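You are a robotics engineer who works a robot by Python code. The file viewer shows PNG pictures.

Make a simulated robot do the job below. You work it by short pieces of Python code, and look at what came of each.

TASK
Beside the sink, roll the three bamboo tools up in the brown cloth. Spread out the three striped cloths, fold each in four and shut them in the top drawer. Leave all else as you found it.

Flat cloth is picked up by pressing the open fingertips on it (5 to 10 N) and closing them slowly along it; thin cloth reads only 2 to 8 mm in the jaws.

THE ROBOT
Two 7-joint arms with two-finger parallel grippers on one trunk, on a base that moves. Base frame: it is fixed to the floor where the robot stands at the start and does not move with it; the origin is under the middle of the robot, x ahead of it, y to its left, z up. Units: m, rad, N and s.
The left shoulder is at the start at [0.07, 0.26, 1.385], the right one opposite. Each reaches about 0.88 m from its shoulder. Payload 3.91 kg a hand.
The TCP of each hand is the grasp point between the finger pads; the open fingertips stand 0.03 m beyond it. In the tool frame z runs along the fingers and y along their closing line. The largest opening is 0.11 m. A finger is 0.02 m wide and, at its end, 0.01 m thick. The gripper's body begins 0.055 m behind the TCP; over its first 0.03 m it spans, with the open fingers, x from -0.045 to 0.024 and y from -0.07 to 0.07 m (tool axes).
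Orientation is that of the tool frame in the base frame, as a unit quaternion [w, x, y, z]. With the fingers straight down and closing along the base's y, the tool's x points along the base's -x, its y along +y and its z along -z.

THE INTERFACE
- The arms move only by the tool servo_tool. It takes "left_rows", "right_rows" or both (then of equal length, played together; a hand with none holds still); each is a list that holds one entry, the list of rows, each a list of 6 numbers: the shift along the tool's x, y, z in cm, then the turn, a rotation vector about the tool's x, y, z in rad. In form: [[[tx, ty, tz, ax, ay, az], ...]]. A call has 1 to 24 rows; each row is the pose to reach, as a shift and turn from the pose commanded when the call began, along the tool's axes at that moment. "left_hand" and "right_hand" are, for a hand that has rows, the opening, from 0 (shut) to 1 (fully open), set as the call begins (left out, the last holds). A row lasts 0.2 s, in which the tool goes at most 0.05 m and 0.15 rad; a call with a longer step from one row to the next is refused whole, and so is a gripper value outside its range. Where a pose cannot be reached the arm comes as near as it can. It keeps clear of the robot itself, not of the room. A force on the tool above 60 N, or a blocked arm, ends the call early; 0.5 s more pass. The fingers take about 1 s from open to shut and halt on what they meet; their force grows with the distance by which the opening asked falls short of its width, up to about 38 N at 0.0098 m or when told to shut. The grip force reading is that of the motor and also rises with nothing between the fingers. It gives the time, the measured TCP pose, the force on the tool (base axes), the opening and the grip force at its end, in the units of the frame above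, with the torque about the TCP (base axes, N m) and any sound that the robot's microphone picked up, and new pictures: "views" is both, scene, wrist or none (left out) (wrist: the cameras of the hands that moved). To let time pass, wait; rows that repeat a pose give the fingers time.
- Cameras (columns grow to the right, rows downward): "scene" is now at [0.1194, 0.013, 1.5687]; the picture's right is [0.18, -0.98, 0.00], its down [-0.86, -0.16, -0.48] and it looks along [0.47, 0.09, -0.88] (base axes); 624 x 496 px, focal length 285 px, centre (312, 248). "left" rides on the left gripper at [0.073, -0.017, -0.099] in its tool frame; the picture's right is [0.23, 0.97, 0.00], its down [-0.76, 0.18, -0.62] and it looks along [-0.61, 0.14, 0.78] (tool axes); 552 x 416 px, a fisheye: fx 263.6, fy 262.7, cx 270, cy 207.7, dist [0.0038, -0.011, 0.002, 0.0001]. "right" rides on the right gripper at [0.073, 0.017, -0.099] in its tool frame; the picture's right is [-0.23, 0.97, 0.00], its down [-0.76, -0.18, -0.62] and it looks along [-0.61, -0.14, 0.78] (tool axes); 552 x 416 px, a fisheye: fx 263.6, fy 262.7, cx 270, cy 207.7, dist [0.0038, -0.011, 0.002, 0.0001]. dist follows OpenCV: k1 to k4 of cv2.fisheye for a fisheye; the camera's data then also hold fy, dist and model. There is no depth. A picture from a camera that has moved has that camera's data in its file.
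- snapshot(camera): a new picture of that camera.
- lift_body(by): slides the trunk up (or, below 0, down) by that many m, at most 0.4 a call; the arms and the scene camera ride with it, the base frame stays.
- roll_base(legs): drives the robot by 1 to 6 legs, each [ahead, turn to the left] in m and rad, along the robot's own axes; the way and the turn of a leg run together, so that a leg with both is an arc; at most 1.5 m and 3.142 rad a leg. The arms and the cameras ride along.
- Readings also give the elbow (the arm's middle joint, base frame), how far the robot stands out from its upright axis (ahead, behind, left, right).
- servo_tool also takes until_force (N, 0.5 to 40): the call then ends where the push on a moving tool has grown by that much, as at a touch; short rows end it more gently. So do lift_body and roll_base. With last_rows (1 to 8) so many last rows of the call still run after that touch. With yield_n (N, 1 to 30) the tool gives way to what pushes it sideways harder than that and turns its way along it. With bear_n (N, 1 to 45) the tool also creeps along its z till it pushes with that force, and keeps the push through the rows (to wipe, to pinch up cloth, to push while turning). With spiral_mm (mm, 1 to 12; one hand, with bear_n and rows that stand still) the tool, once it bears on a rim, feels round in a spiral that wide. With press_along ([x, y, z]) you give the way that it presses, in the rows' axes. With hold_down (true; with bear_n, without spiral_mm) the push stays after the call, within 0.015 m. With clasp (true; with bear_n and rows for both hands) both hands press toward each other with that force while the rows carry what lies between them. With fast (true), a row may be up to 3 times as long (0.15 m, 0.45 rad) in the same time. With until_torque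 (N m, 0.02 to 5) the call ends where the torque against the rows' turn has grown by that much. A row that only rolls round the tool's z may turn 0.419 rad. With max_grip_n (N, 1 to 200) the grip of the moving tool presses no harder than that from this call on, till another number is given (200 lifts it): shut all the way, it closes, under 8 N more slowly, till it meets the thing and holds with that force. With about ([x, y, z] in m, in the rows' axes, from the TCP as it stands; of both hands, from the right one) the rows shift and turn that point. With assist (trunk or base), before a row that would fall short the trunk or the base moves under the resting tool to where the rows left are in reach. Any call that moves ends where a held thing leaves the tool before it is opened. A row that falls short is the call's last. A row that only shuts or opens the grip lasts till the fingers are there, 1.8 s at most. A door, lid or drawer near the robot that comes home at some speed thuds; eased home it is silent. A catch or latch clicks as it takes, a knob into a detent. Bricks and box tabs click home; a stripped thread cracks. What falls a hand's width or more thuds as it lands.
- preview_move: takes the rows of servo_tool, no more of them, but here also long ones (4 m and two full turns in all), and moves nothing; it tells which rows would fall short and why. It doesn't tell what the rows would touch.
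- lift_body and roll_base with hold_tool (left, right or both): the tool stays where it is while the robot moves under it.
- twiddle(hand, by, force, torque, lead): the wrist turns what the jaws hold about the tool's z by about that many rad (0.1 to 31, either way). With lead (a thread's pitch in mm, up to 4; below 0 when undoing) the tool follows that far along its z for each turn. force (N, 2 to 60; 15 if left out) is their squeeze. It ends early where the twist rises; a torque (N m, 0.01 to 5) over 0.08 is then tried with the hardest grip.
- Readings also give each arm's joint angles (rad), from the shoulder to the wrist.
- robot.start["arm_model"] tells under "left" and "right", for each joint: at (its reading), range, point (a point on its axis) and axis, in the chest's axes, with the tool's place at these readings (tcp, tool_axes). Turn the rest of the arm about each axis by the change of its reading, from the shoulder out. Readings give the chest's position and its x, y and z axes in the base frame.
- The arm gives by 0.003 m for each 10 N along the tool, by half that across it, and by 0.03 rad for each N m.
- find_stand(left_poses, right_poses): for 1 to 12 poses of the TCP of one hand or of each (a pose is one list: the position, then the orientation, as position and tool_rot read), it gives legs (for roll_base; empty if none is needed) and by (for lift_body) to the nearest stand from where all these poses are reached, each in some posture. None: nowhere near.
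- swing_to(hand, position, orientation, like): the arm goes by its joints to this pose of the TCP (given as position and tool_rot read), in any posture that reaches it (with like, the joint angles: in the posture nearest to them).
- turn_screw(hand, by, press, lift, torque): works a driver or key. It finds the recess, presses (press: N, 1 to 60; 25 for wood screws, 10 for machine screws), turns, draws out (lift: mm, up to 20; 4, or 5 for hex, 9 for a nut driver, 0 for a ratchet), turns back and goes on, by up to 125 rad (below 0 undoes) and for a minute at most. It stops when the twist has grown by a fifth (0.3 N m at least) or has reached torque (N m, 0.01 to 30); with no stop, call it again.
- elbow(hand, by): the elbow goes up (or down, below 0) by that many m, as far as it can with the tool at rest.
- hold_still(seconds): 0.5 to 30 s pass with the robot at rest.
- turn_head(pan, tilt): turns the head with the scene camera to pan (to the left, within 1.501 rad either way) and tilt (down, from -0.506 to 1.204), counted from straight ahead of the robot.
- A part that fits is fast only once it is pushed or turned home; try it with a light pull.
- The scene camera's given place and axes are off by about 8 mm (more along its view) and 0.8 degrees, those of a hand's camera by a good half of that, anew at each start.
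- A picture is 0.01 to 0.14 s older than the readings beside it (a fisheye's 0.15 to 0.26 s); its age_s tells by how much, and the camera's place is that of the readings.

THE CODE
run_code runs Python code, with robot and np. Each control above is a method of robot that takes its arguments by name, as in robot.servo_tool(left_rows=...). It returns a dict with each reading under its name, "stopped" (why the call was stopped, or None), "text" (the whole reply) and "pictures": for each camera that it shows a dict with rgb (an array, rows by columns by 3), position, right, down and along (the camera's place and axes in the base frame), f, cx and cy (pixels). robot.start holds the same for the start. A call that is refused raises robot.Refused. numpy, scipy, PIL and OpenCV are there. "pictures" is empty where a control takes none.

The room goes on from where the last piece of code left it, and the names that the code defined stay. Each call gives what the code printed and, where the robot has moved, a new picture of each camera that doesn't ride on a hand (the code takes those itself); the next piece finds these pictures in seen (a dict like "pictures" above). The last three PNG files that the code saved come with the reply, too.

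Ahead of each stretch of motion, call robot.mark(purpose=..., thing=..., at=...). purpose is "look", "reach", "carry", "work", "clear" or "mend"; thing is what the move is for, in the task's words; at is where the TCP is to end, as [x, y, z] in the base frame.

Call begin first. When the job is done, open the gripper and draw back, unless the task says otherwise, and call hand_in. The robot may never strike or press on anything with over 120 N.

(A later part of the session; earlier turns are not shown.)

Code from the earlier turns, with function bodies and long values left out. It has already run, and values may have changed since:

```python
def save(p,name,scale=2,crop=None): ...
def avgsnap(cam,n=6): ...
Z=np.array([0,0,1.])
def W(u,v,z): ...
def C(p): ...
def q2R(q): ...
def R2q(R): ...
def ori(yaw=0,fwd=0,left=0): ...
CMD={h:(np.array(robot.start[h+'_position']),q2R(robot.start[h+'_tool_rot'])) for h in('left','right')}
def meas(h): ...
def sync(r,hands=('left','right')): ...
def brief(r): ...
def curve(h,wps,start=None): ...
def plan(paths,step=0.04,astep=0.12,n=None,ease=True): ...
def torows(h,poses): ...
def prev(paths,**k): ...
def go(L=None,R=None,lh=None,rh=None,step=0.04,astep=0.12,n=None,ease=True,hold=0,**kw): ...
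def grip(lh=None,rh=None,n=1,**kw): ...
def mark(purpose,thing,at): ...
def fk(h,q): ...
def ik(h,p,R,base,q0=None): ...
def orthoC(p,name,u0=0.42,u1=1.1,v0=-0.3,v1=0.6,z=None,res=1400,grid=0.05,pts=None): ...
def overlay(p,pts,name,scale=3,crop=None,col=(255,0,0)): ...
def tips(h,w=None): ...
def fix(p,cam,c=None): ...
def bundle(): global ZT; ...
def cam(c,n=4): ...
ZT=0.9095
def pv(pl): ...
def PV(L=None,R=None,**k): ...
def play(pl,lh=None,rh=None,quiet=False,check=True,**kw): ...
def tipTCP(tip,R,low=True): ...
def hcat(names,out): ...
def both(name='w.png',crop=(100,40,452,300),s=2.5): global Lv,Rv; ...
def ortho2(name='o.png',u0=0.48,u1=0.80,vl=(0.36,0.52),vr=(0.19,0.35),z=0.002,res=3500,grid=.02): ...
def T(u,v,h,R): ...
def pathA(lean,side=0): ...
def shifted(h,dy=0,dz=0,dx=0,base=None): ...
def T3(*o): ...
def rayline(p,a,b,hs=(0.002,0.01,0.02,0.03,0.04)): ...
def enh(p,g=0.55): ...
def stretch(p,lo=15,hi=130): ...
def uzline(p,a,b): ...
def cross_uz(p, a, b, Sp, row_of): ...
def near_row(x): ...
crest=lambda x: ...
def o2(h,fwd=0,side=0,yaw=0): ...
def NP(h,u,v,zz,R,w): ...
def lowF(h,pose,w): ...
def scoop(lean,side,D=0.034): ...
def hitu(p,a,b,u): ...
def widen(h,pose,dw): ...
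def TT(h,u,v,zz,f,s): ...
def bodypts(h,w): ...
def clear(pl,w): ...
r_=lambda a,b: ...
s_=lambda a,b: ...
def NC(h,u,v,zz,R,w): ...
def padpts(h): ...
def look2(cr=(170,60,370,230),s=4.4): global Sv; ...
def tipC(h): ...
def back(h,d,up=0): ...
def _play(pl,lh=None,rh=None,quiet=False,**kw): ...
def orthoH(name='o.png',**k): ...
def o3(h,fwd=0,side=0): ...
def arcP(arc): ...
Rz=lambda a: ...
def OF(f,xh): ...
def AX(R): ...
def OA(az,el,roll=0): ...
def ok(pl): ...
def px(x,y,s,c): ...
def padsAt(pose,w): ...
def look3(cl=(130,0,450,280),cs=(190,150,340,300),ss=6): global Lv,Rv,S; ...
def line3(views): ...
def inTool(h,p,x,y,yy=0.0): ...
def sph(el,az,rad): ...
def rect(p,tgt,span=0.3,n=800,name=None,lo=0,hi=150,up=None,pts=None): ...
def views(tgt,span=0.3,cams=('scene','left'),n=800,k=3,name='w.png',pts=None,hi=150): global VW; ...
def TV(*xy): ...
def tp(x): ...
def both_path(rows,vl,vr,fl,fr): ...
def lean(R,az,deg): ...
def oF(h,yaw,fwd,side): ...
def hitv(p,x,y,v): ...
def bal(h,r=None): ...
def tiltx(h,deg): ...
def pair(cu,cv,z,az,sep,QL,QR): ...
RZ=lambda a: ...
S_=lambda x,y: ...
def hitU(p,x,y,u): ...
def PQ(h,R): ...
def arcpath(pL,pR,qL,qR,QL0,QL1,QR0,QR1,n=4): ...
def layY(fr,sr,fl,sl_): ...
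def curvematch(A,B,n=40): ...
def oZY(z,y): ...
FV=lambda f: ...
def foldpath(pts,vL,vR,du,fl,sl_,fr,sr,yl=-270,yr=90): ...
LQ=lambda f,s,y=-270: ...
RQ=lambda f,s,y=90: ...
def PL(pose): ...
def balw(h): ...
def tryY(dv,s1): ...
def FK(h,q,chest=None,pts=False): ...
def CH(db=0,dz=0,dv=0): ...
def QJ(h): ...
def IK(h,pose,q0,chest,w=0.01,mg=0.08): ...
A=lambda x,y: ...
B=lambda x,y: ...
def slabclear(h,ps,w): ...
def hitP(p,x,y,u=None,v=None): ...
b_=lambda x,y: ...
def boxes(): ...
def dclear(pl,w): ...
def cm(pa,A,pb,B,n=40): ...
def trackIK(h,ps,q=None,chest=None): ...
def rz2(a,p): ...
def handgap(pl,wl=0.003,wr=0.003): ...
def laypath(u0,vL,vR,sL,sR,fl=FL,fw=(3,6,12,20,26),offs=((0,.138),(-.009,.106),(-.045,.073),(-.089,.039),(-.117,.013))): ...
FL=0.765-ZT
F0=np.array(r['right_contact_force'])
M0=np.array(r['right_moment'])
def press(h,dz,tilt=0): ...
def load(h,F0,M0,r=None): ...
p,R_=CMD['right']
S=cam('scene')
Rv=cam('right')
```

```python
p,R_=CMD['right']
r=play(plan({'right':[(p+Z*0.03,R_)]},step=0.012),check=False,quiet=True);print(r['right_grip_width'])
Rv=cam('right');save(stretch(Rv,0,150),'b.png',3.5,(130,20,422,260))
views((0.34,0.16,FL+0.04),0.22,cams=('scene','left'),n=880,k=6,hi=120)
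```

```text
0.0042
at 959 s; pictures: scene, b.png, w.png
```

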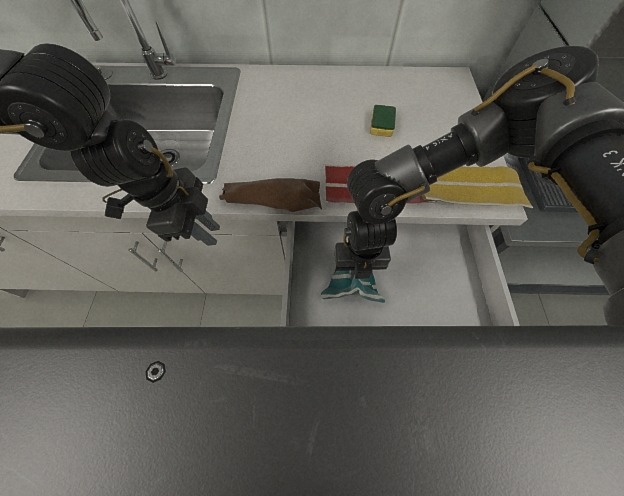

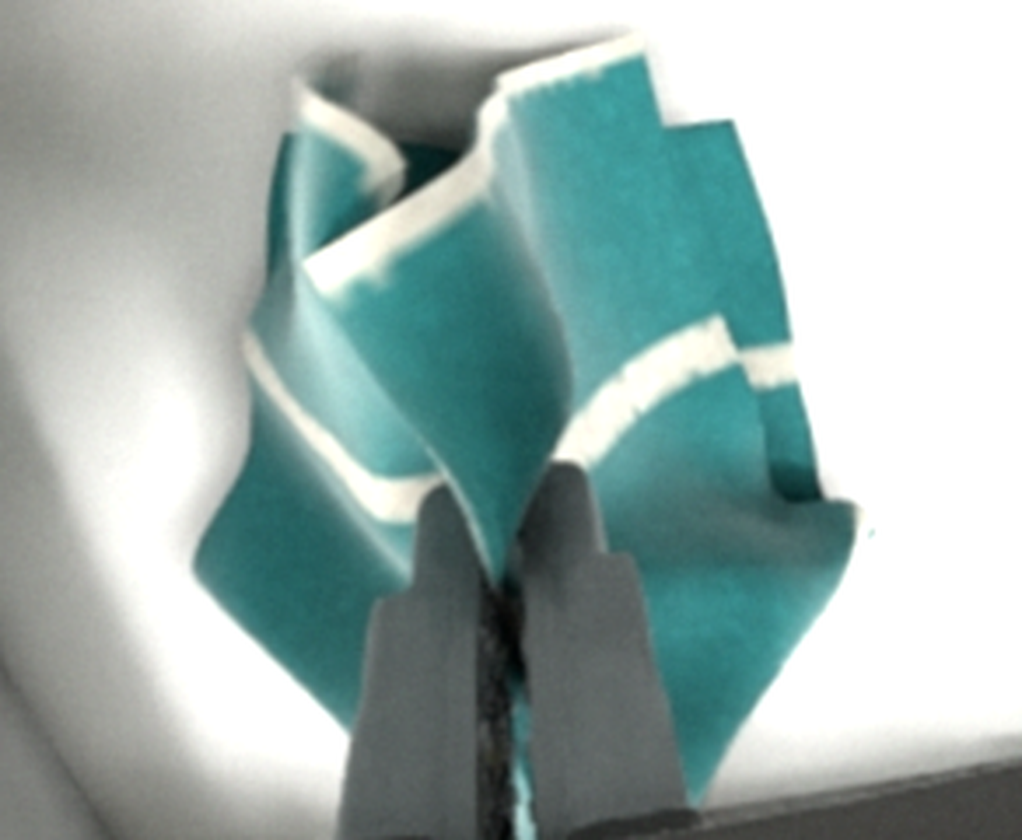

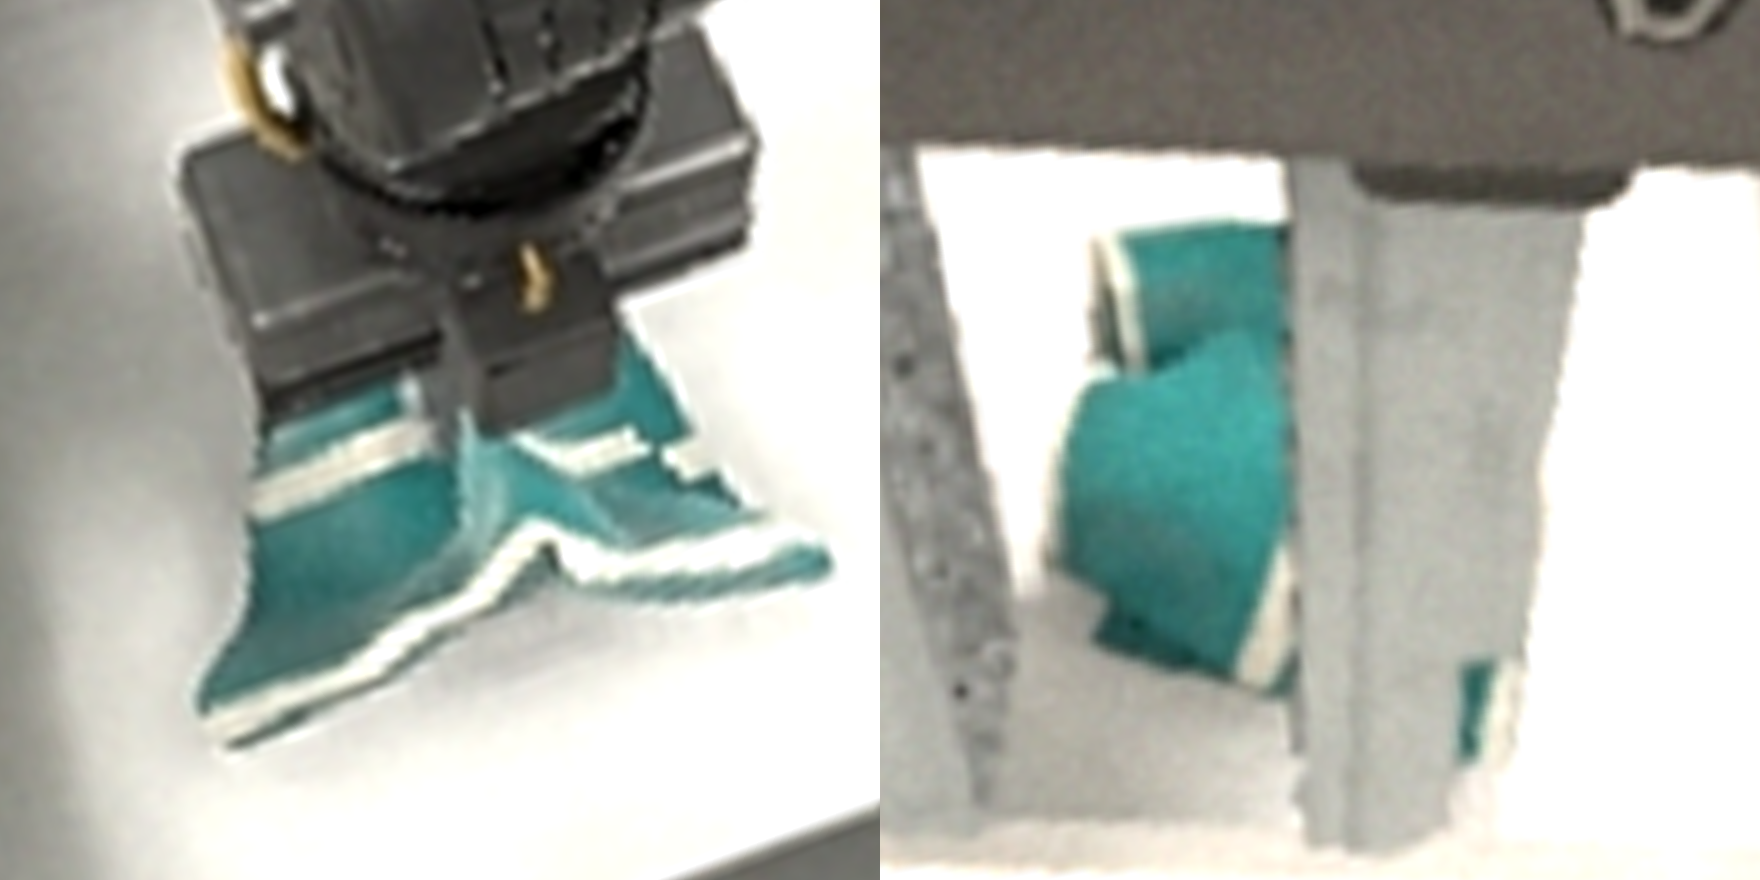

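```python
FL=0.768-ZT
print(tipC('right')-[0,0,FL])
QS=lambda s,y=180:lean(ori(y),90,s)
pl=plan({'right':[T(0.333,0.16,FL+0.10,QS(3,182)),T(0.335,0.21,FL+0.122,QS(10,181)),T(0.335,0.262,FL+0.125,QS(15))]},step=0.018)
print(len(pl['right']),dclear(pl,0.004),pv(pl)['text'][:200])
mark('work','teal striped cloth, second fold',pl['right'][-1][0])
r=play(pl,quiet=True);print(r['right_grip_width'])
Rv=cam('right');save(stretch(Rv,0,150),'b.png',3.5,(130,20,422,260))
views((0.34,0.27,FL+0.08),0.22,cams=('scene','left'),n=880,k=6,hi=120)
```

```text
[0.3322 0.1546 0.0687]
9 {'right': {'front': (0.153, 0.129), 'L': (0.066, 0.124), 'R': (0.331, 0.289), 'floor': (0.084, 0.169), 'slab': (0.112, 0.056), 'handle': (0.175, 0.182)}} every row is in reach
0.0042
at 963 s; pictures: scene, b.png, w.png
```

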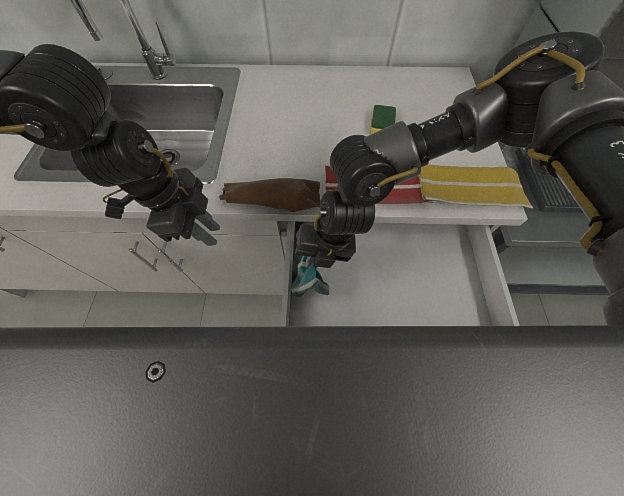

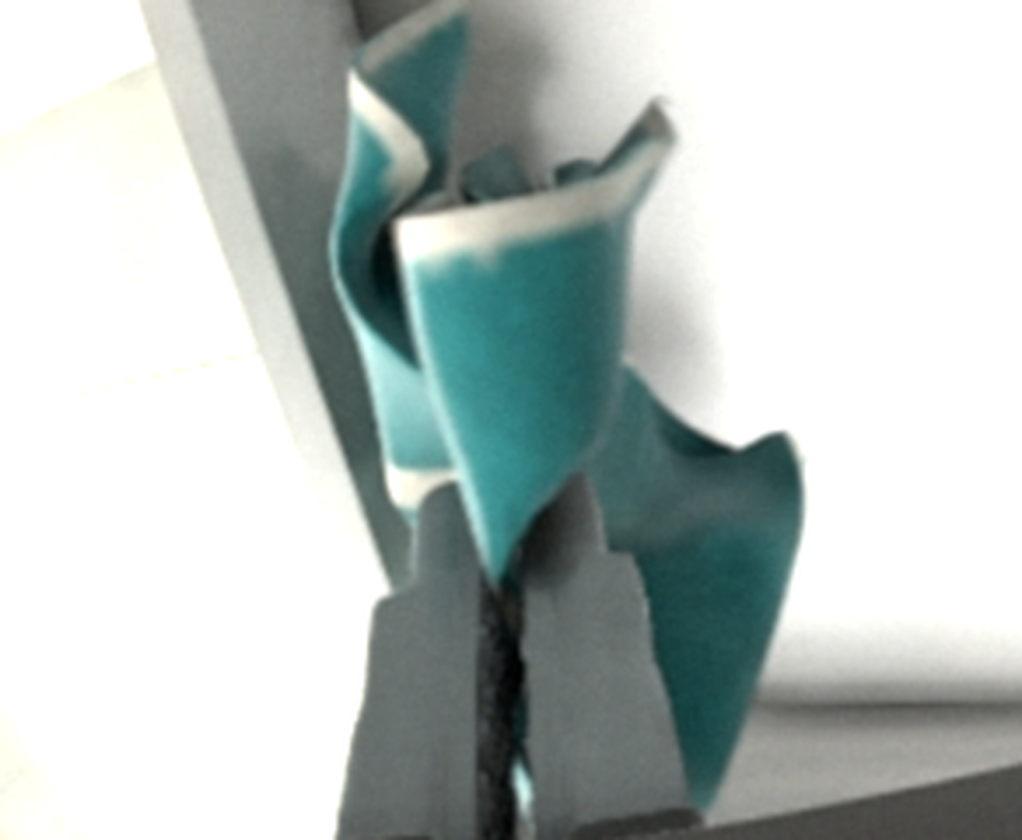

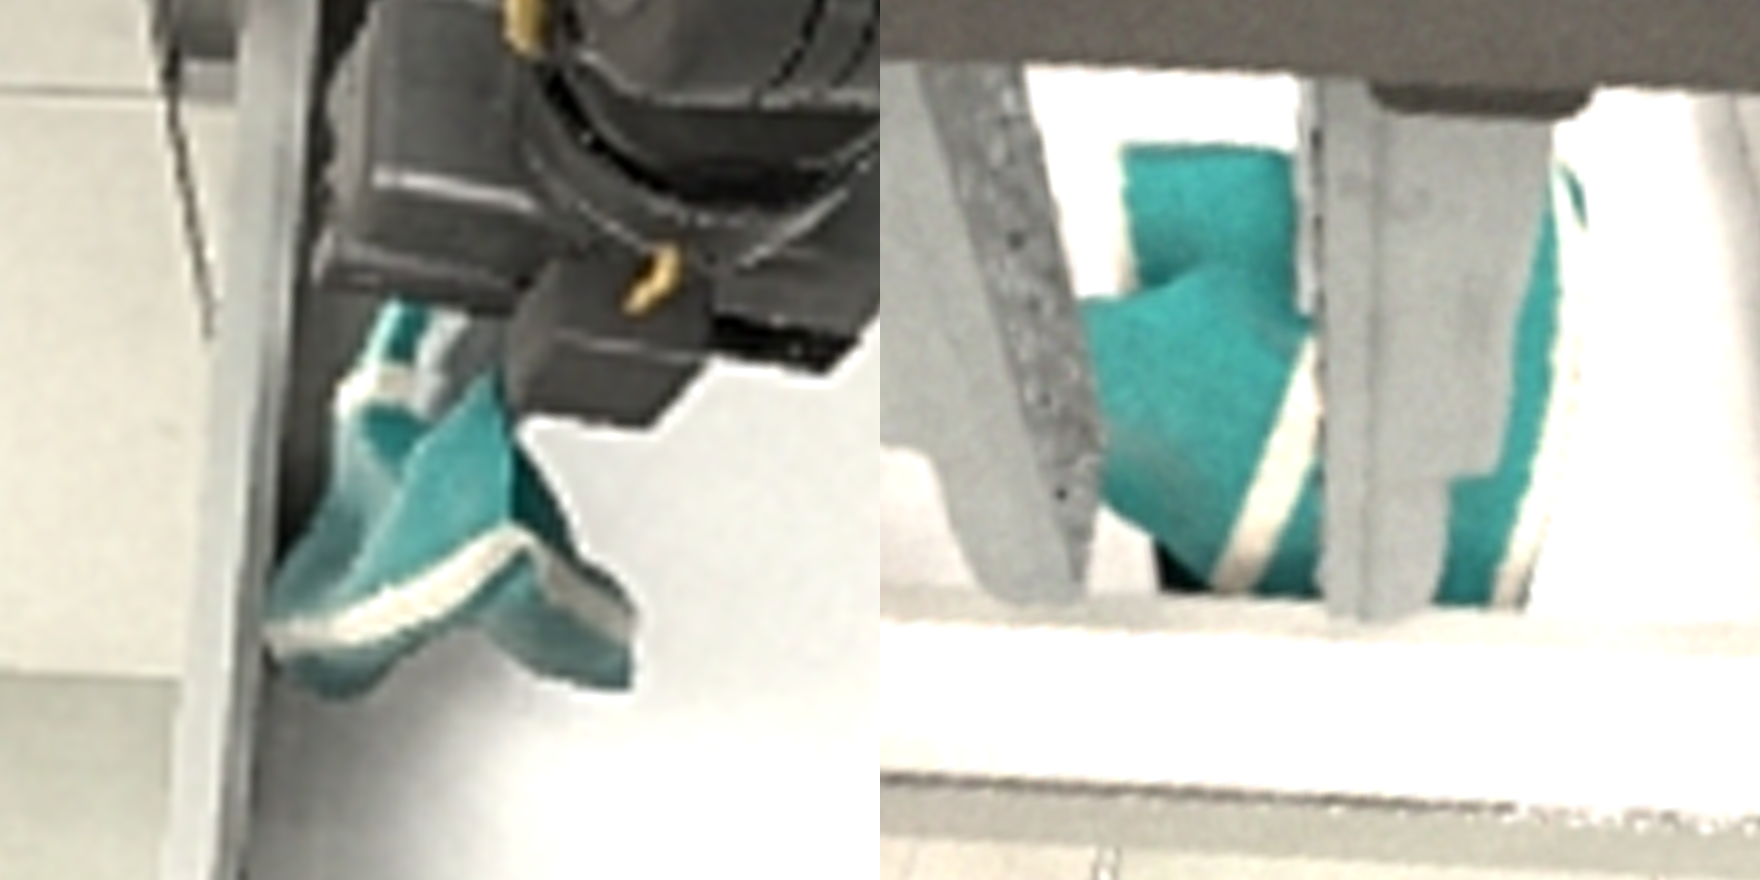

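```python
pl=plan({'right':[T(0.335,0.245,FL+0.122,QS(28)),T(0.335,0.232,FL+0.108,QS(40))]},step=0.018,astep=0.08)
print(len(pl['right']),dclear(pl,0.004),pv(pl)['text'][:200])
r=play(pl,quiet=True);print(r['right_grip_width'])
views((0.335,0.255,FL+0.06),0.22,cams=('scene','right'),n=880,k=6,hi=130)
```

```text
7 {'right': {'front': (0.156, 0.123), 'L': (0.069, 0.146), 'R': (0.366, 0.291), 'floor': (0.108, 0.134), 'slab': (0.112, 0.037), 'handle': (0.192, 0.162)}} every row is in reach
0.0038
at 965 s; pictures: scene, w.png
```

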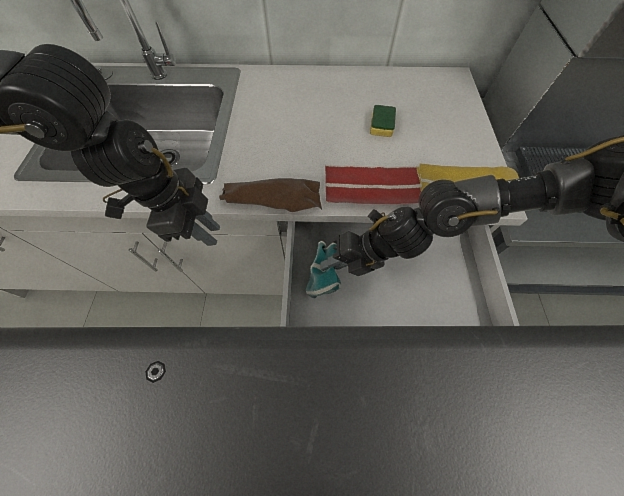

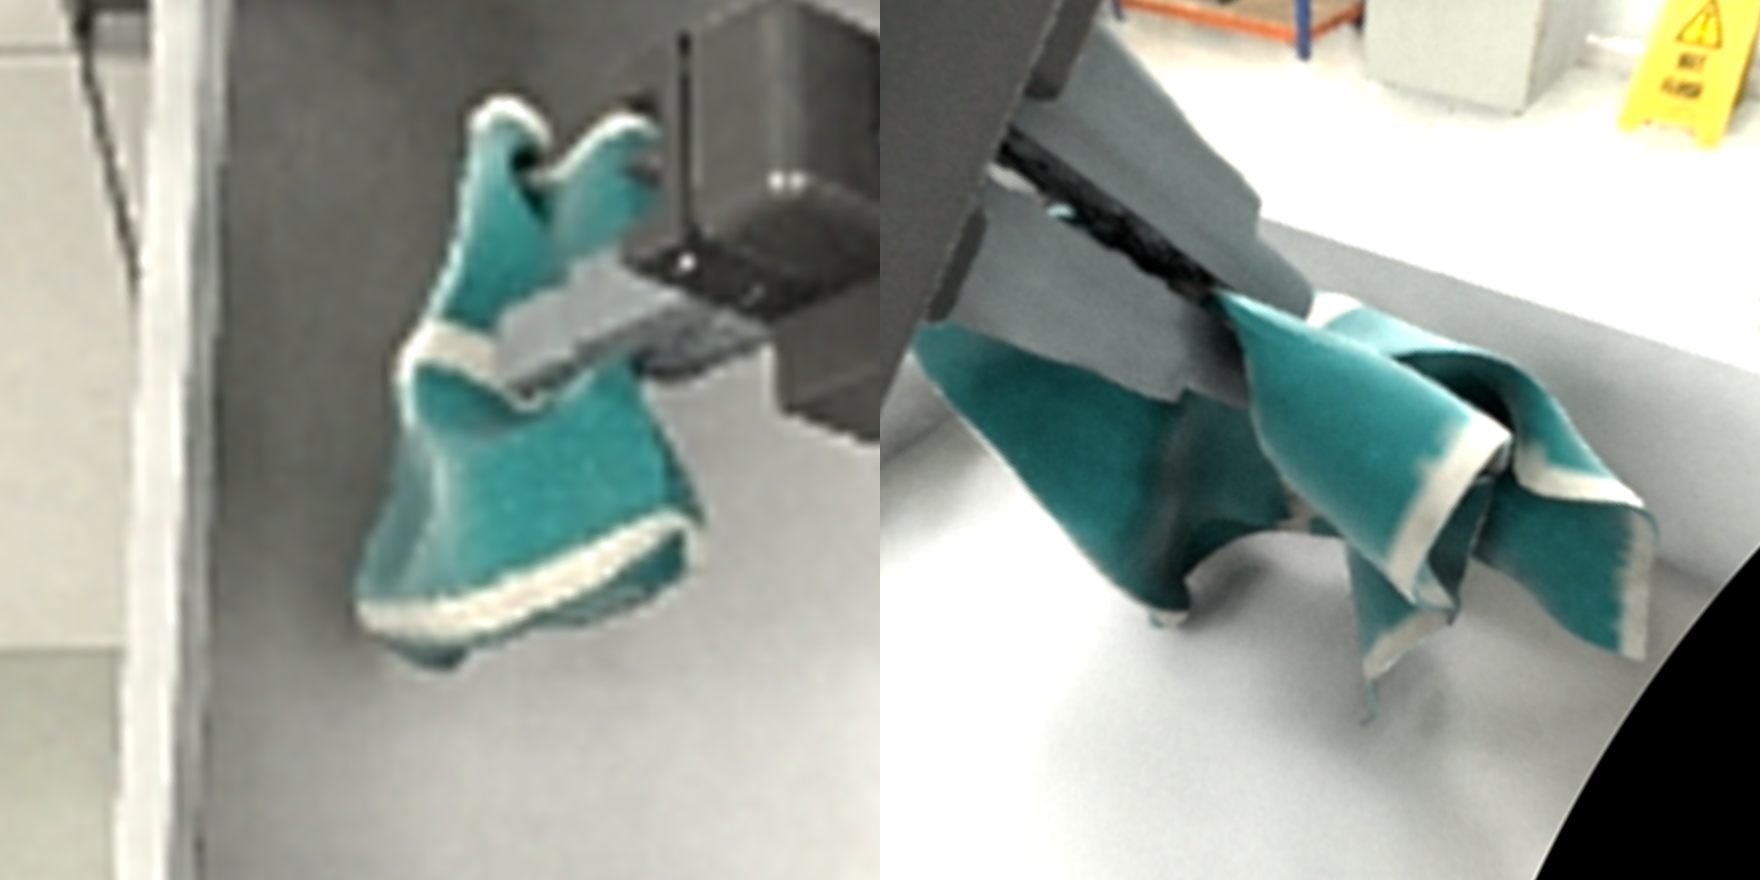

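```python
pl=plan({'right':[T(0.335,0.226,FL+0.088,QS(40)),T(0.335,0.205,FL+0.072,QS(40)),T(0.335,0.175,FL+0.055,QS(40))]},step=0.014,astep=0.08)
print(len(pl['right']),dclear(pl,0.004))
r=play(pl,quiet=True);print(r['right_grip_width'])
views((0.335,0.21,FL+0.03),0.22,cams=('scene','right'),n=880,k=6,hi=130)
```

```text
7 {'right': {'front': (0.156, 0.121), 'L': (0.083, 0.149), 'R': (0.302, 0.213), 'floor': (0.055, 0.081), 'slab': (0.112, 0.024), 'handle': (0.174, 0.142)}}
0.0038
at 967 s; pictures: scene, w.png
```

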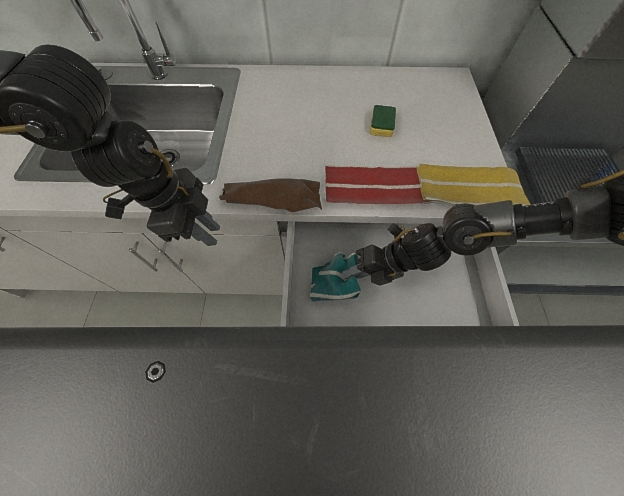

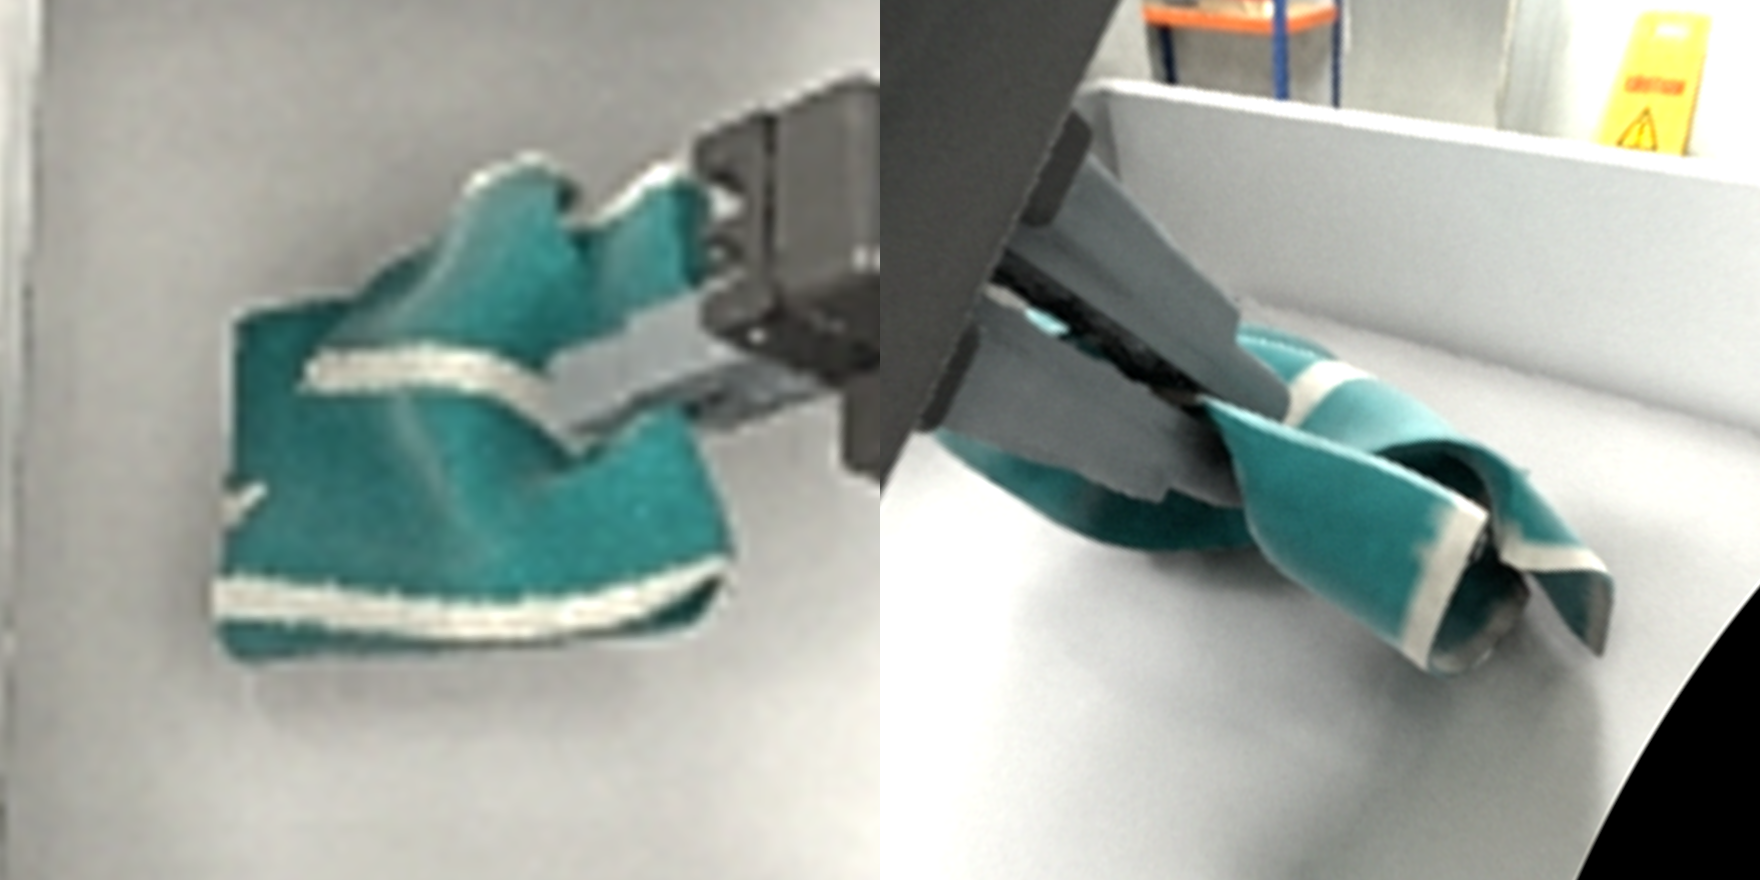

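```python
pl=plan({'right':[T(0.335,0.15,FL+0.04,QS(40)),T(0.335,0.125,FL+0.024,QS(40))]},step=0.014,astep=0.08)
print(len(pl['right']),dclear(pl,0.004))
r=play(pl,quiet=True);print(r['right_grip_width'],r['right_contact_force'])
views((0.335,0.17,FL+0.015),0.22,cams=('scene','right'),n=880,k=6,hi=130)
```

```text
6 {'right': {'front': (0.156, 0.119), 'L': (0.138, 0.169), 'R': (0.251, 0.156), 'floor': (0.024, 0.05), 'slab': (0.112, 0.024), 'handle': (0.174, 0.139)}}
0.0038 [1.2, 1.5, 0.6]
at 969 s; pictures: scene, w.png
```

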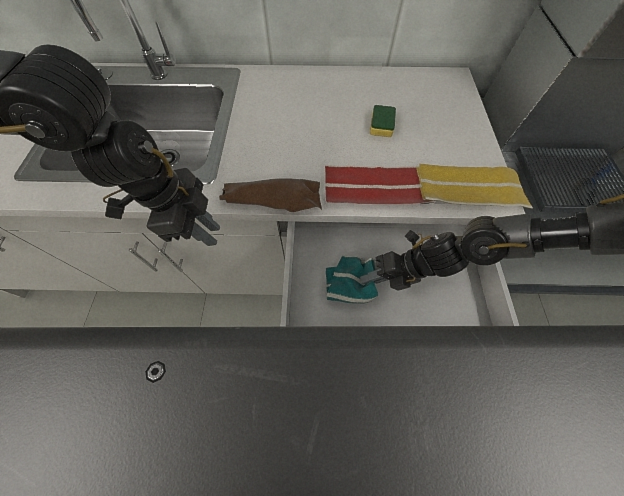

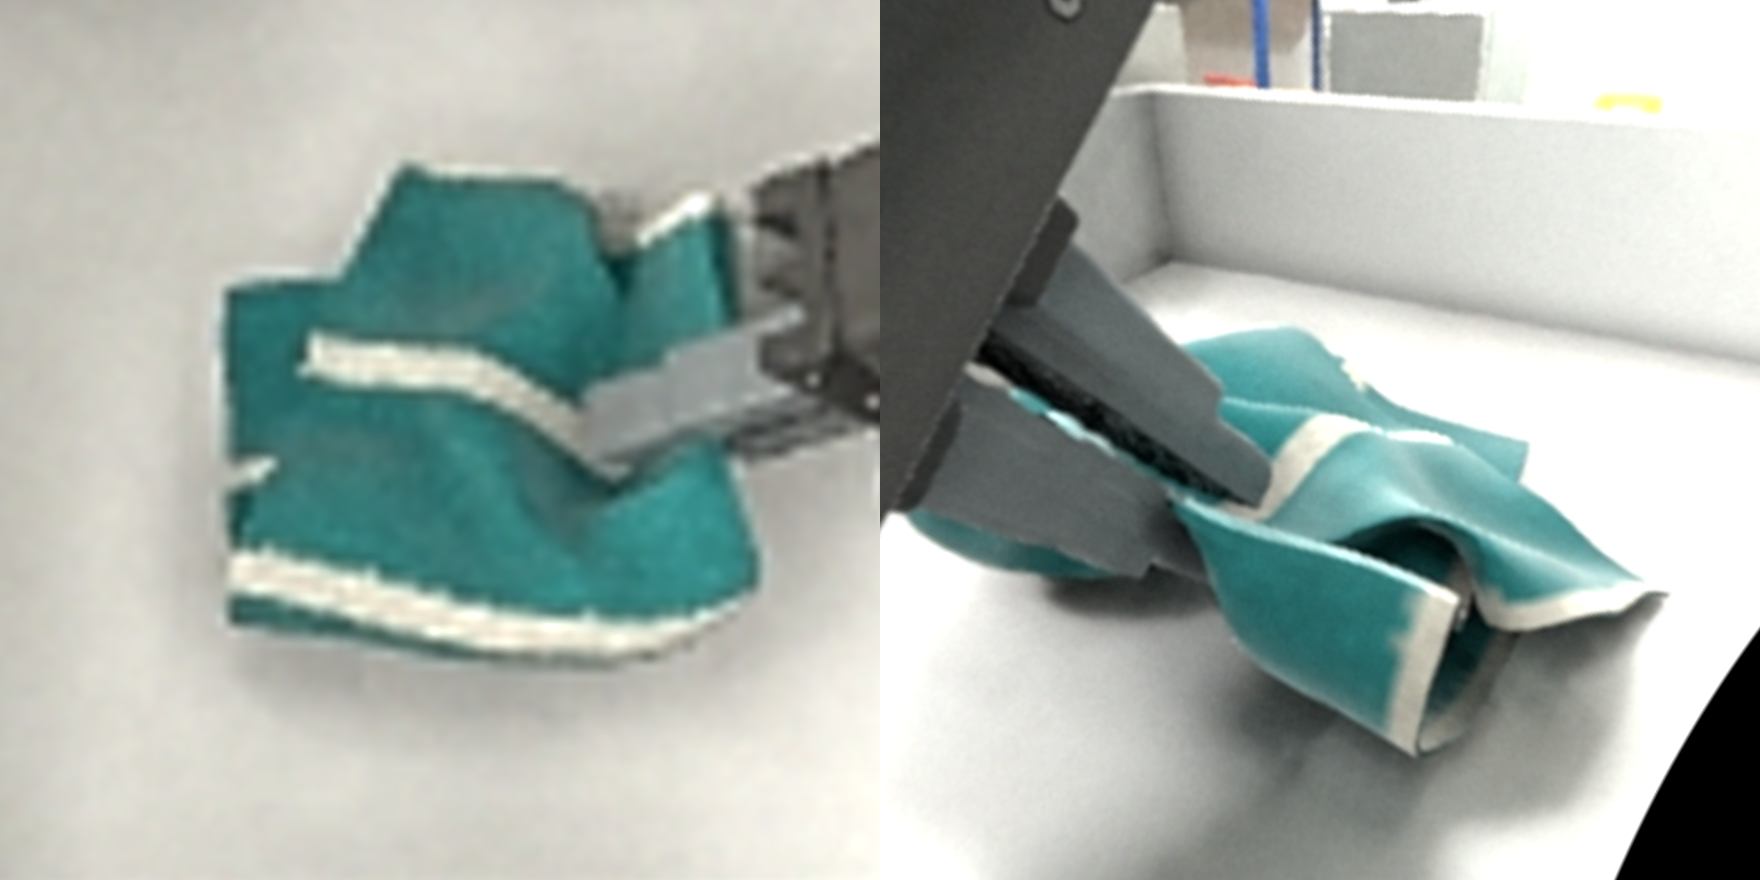

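```python
pl=plan({'right':[T(0.335,0.120,FL+0.023,QS(40)),T(0.335,0.10,FL+0.026,QS(40)),T(0.335,0.075,FL+0.04,QS(38)),T(0.335,0.05,FL+0.085,QS(28))]},step=0.012,astep=0.08)
pl['right']=[pl['right'][0]]*2+pl['right']
print(len(pl['right']),dclear(pl,0.026))
mark('clear','teal striped cloth',pl['right'][-1][0])
r=play(pl,rh=0.026,quiet=True);print(r['right_grip_width'],r['right_contact_force'])
views((0.335,0.17,FL+0.01),0.22,cams=('scene','right'),n=880,k=6,hi=130)
```

```text
12 {'right': {'front': (0.156, 0.119), 'L': (0.181, 0.205), 'R': (0.184, 0.13), 'floor': (0.016, 0.049), 'slab': (0.112, 0.024), 'handle': (0.174, 0.139)}}
0.0258 [1.2, 1.3, 0.4]
at 972 s; pictures: scene, w.png
```

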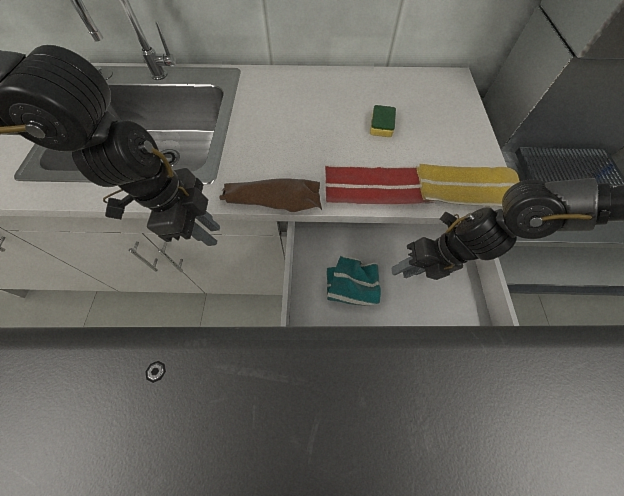

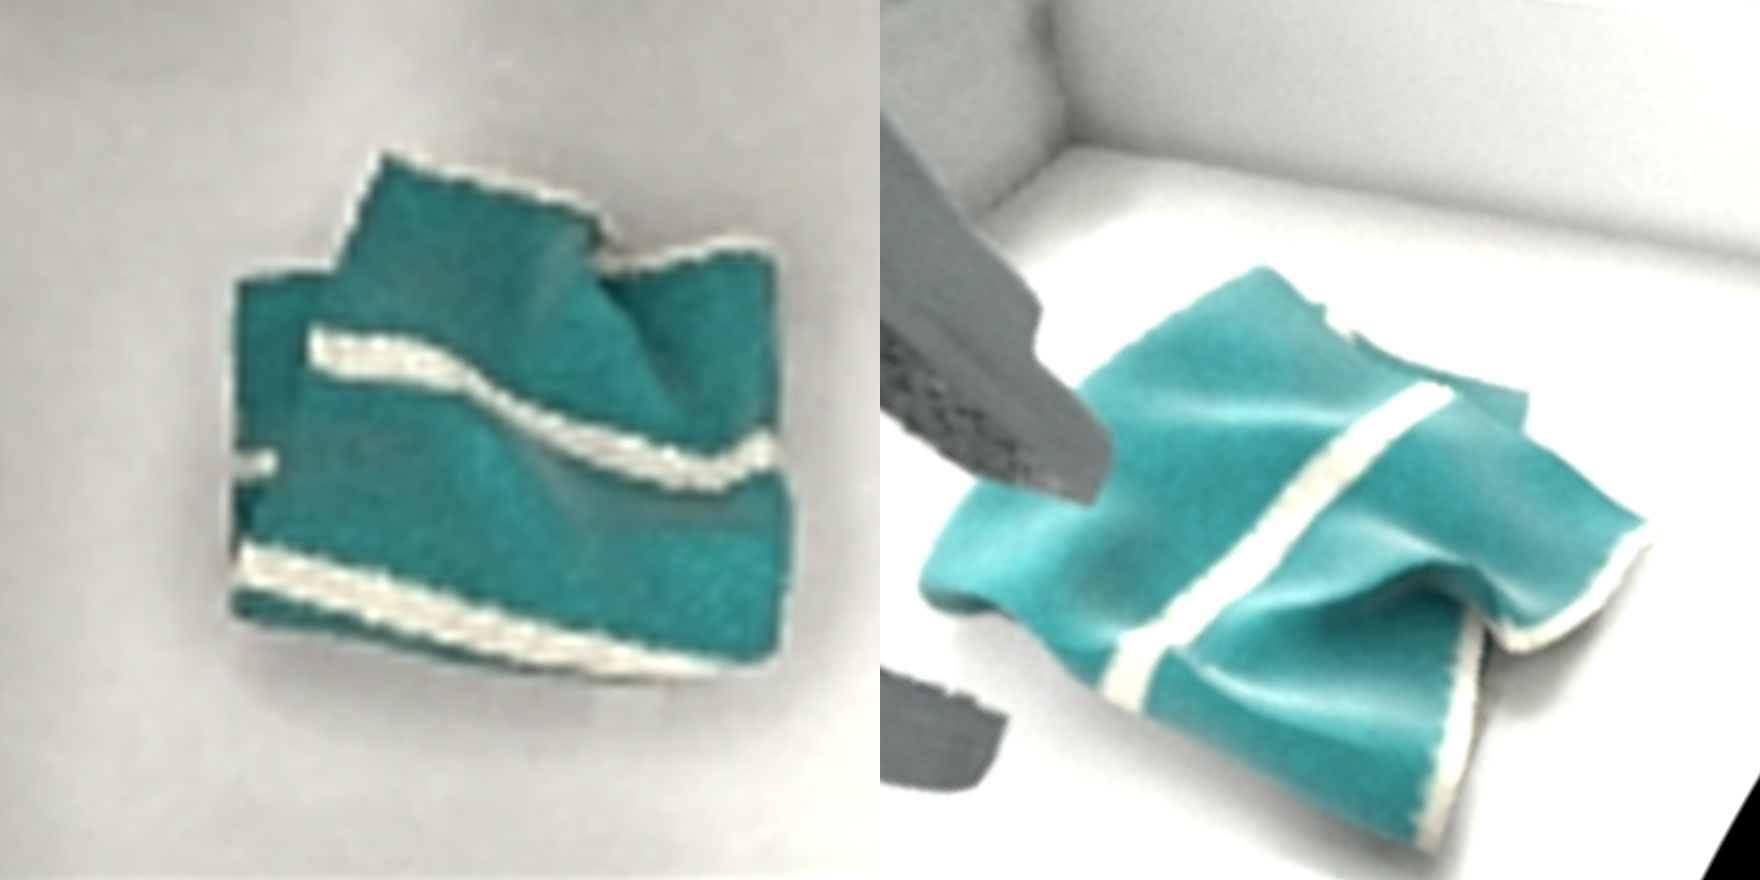

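```python
for n_,a,b in [('L1 far-left',(385,155),(1650,524)),('L1 stripe end',(310,347),(1440,388)),('L1 near-left',(238,560),(1264,264)),('L3 far-left',(238,285),(1527,392)),('L3 stripe',(237,468),(1328,310)),('fold far',(775,243),(1425,855)),('fold stripe',(778,450),(1125,705)),('fold near',(785,650),(922,590)),('arch top',(590,215),(1470,572))]:
    x,e=TV(a,b);print(n_,x-[0,0,FL],e)
Rv=cam('right',8);rect(Rv,(0.34,0.17,FL+0.01),0.2,1100,'b.png',hi=140)
Lv=cam('left',8);rect(Lv,(0.34,0.17,FL+0.01),0.2,700,'a.png',hi=140)
```

```text
L1 far-left [ 0.4179  0.1828 -0.0027] [0.001, 0.001]
L1 stripe end [0.358  0.2025 0.009 ] [0.0009, 0.0009]
L1 near-left [0.2983 0.2209 0.023 ] [0.0011, 0.0011]
L3 far-left [ 0.3785  0.2207 -0.0006] [0.0005, 0.0005]
L3 stripe [0.3216 0.2196 0.0149] [0.0023, 0.0023]
fold far [0.3924 0.0791 0.0044] [0.0039, 0.0039]
fold stripe [0.3312 0.0826 0.0156] [0.0037, 0.0037]
fold near [0.2799 0.0869 0.0216] [0.0, 0.0]
arch top [0.3871 0.1312 0.0241] [0.0052, 0.0052]
at 972 s; pictures: b.png, a.png
```

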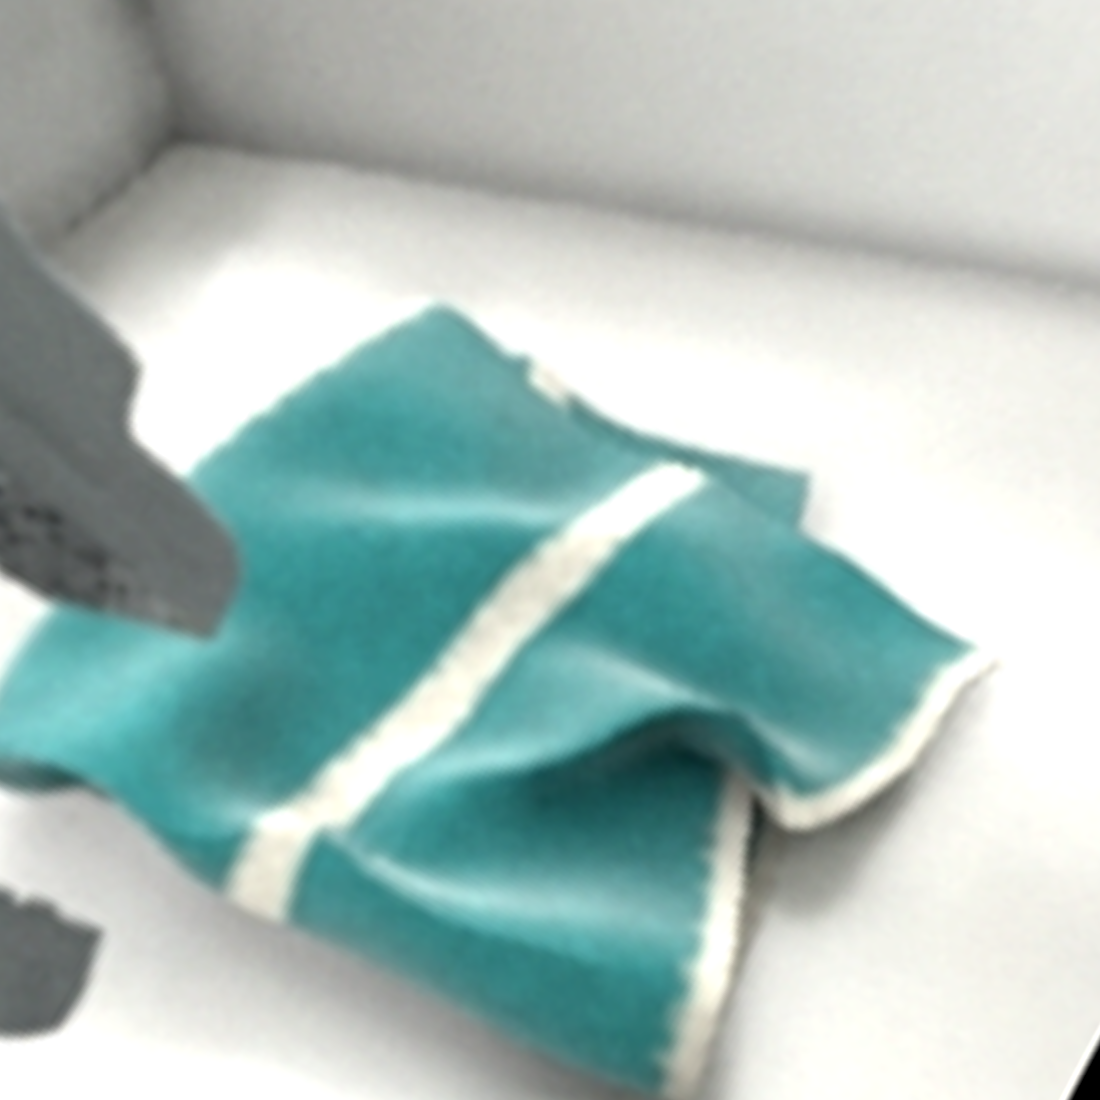

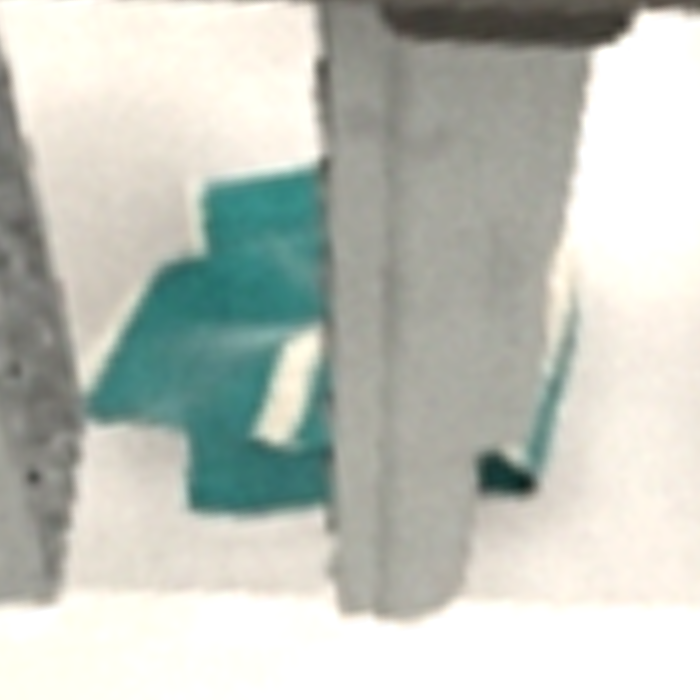

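```python
S=cam('scene',6);orthoC(stretch(S,0,170),'o.png',0.44,0.68,-0.31,0.27,z=ZT+0.003,res=2600,grid=0.05)
QT=LQ(28,10,-90)
def lowtip(R,w=0.0):
    P=np.array([(x,y,.03) for x in(-.01,.01) for y in (-w/2-.009,w/2+.009)]);X=R.apply(P-[0,0,.03]);i=X[:,2].argmin();return C(X[i])
print('lowest tip corner',lowtip(QT).round(4))
L=[T(0.37,0.30,0.03,LQ(15,12,-90)),T(0.405,0.19,FL+0.06,QT),T(0.415,0.172,FL+0.02,QT)]
R=[T(0.36,0.0,0.0,QS(15)),T(0.44,-0.08,0.075,QS(5)),T(0.545,-0.14,0.07,QS(0))]
pl=plan({'left':L,'right':R})
print(len(pl['left']),pv(pl)['text'][:200],dclear({'left':pl['left']},0.0),dclear({'right':pl['right']},0.1),handgap(pl,0,0.1))
```

```text
lowest tip corner [-0.0071  0.0098 -0.0058]
13 every row is in reach {'left': {'front': (0.181, 0.115), 'L': (0.075, 0.029), 'R': (0.356, 0.336), 'floor': (0.021, 0.063), 'slab': (0.053, 0.018), 'handle': (0.212, 0.152)}} {'right': {'front': (0.156, 0.124), 'L': (0.221, 0.272), 'R': (0.133, 0.15), 'floor': (0.071, 0.141), 'slab': (0.067, 0.041), 'handle': (0.175, 0.167)}} 0.178
at 972 s; pictures: scene, o.png
```

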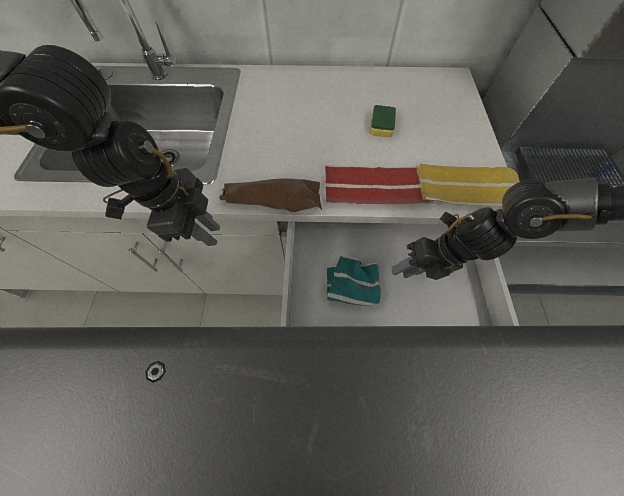

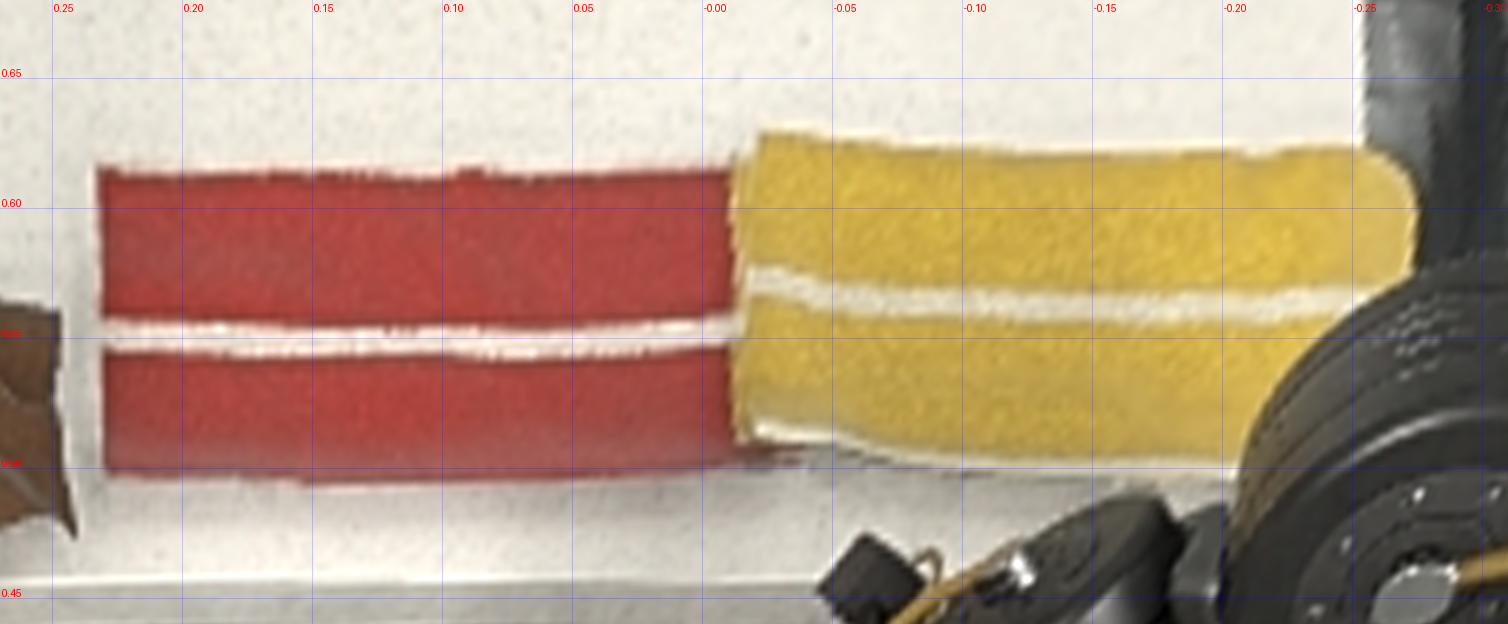

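```python
L=[T(0.37,0.30,0.03,LQ(15,12,-90)),T(0.402,0.185,FL+0.065,QT),T(0.412,0.163,FL+0.025,QT)]
pl=plan({'left':L,'right':R})
mark('reach','teal striped cloth, loose corner',L[-1][0])
r=play(pl,lh=0.0,rh=0.1,max_grip_n=15)
FL0=np.array(r['left_contact_force'])
Lv=cam('left',6);orthoC(stretch(Lv,0,150),'o.png',0.26,0.46,0.04,0.28,z=0.768,res=3500,grid=0.02,pts=[(0.405,0.173)])
save(stretch(Lv,0,150),'b.png',2.5,(100,20,452,300))
```

```text
t=974.6 stop=None
  l uvz=[0.3981 0.1675 0.8209] F=[0.5 0.6 0. ] w=0.0000 g=24.9 q=[ 1.19 -0.18 -2.07  1.48 -0.9  -0.83  1.48]
  r uvz=[ 0.5445 -0.141   1.0091] F=[1.4 1.  0.7] w=0.0999 g=0.0 q=[ 1.79  0.7  -2.18  1.4  -1.13  0.24 -0.84]
  left joints allow a turn about the tool's z of: [4.712, -4.014]
  right joints allow a turn about the tool's z of: [4.014, -2.269]
at 975 s; pictures: scene, o.png, b.png
```

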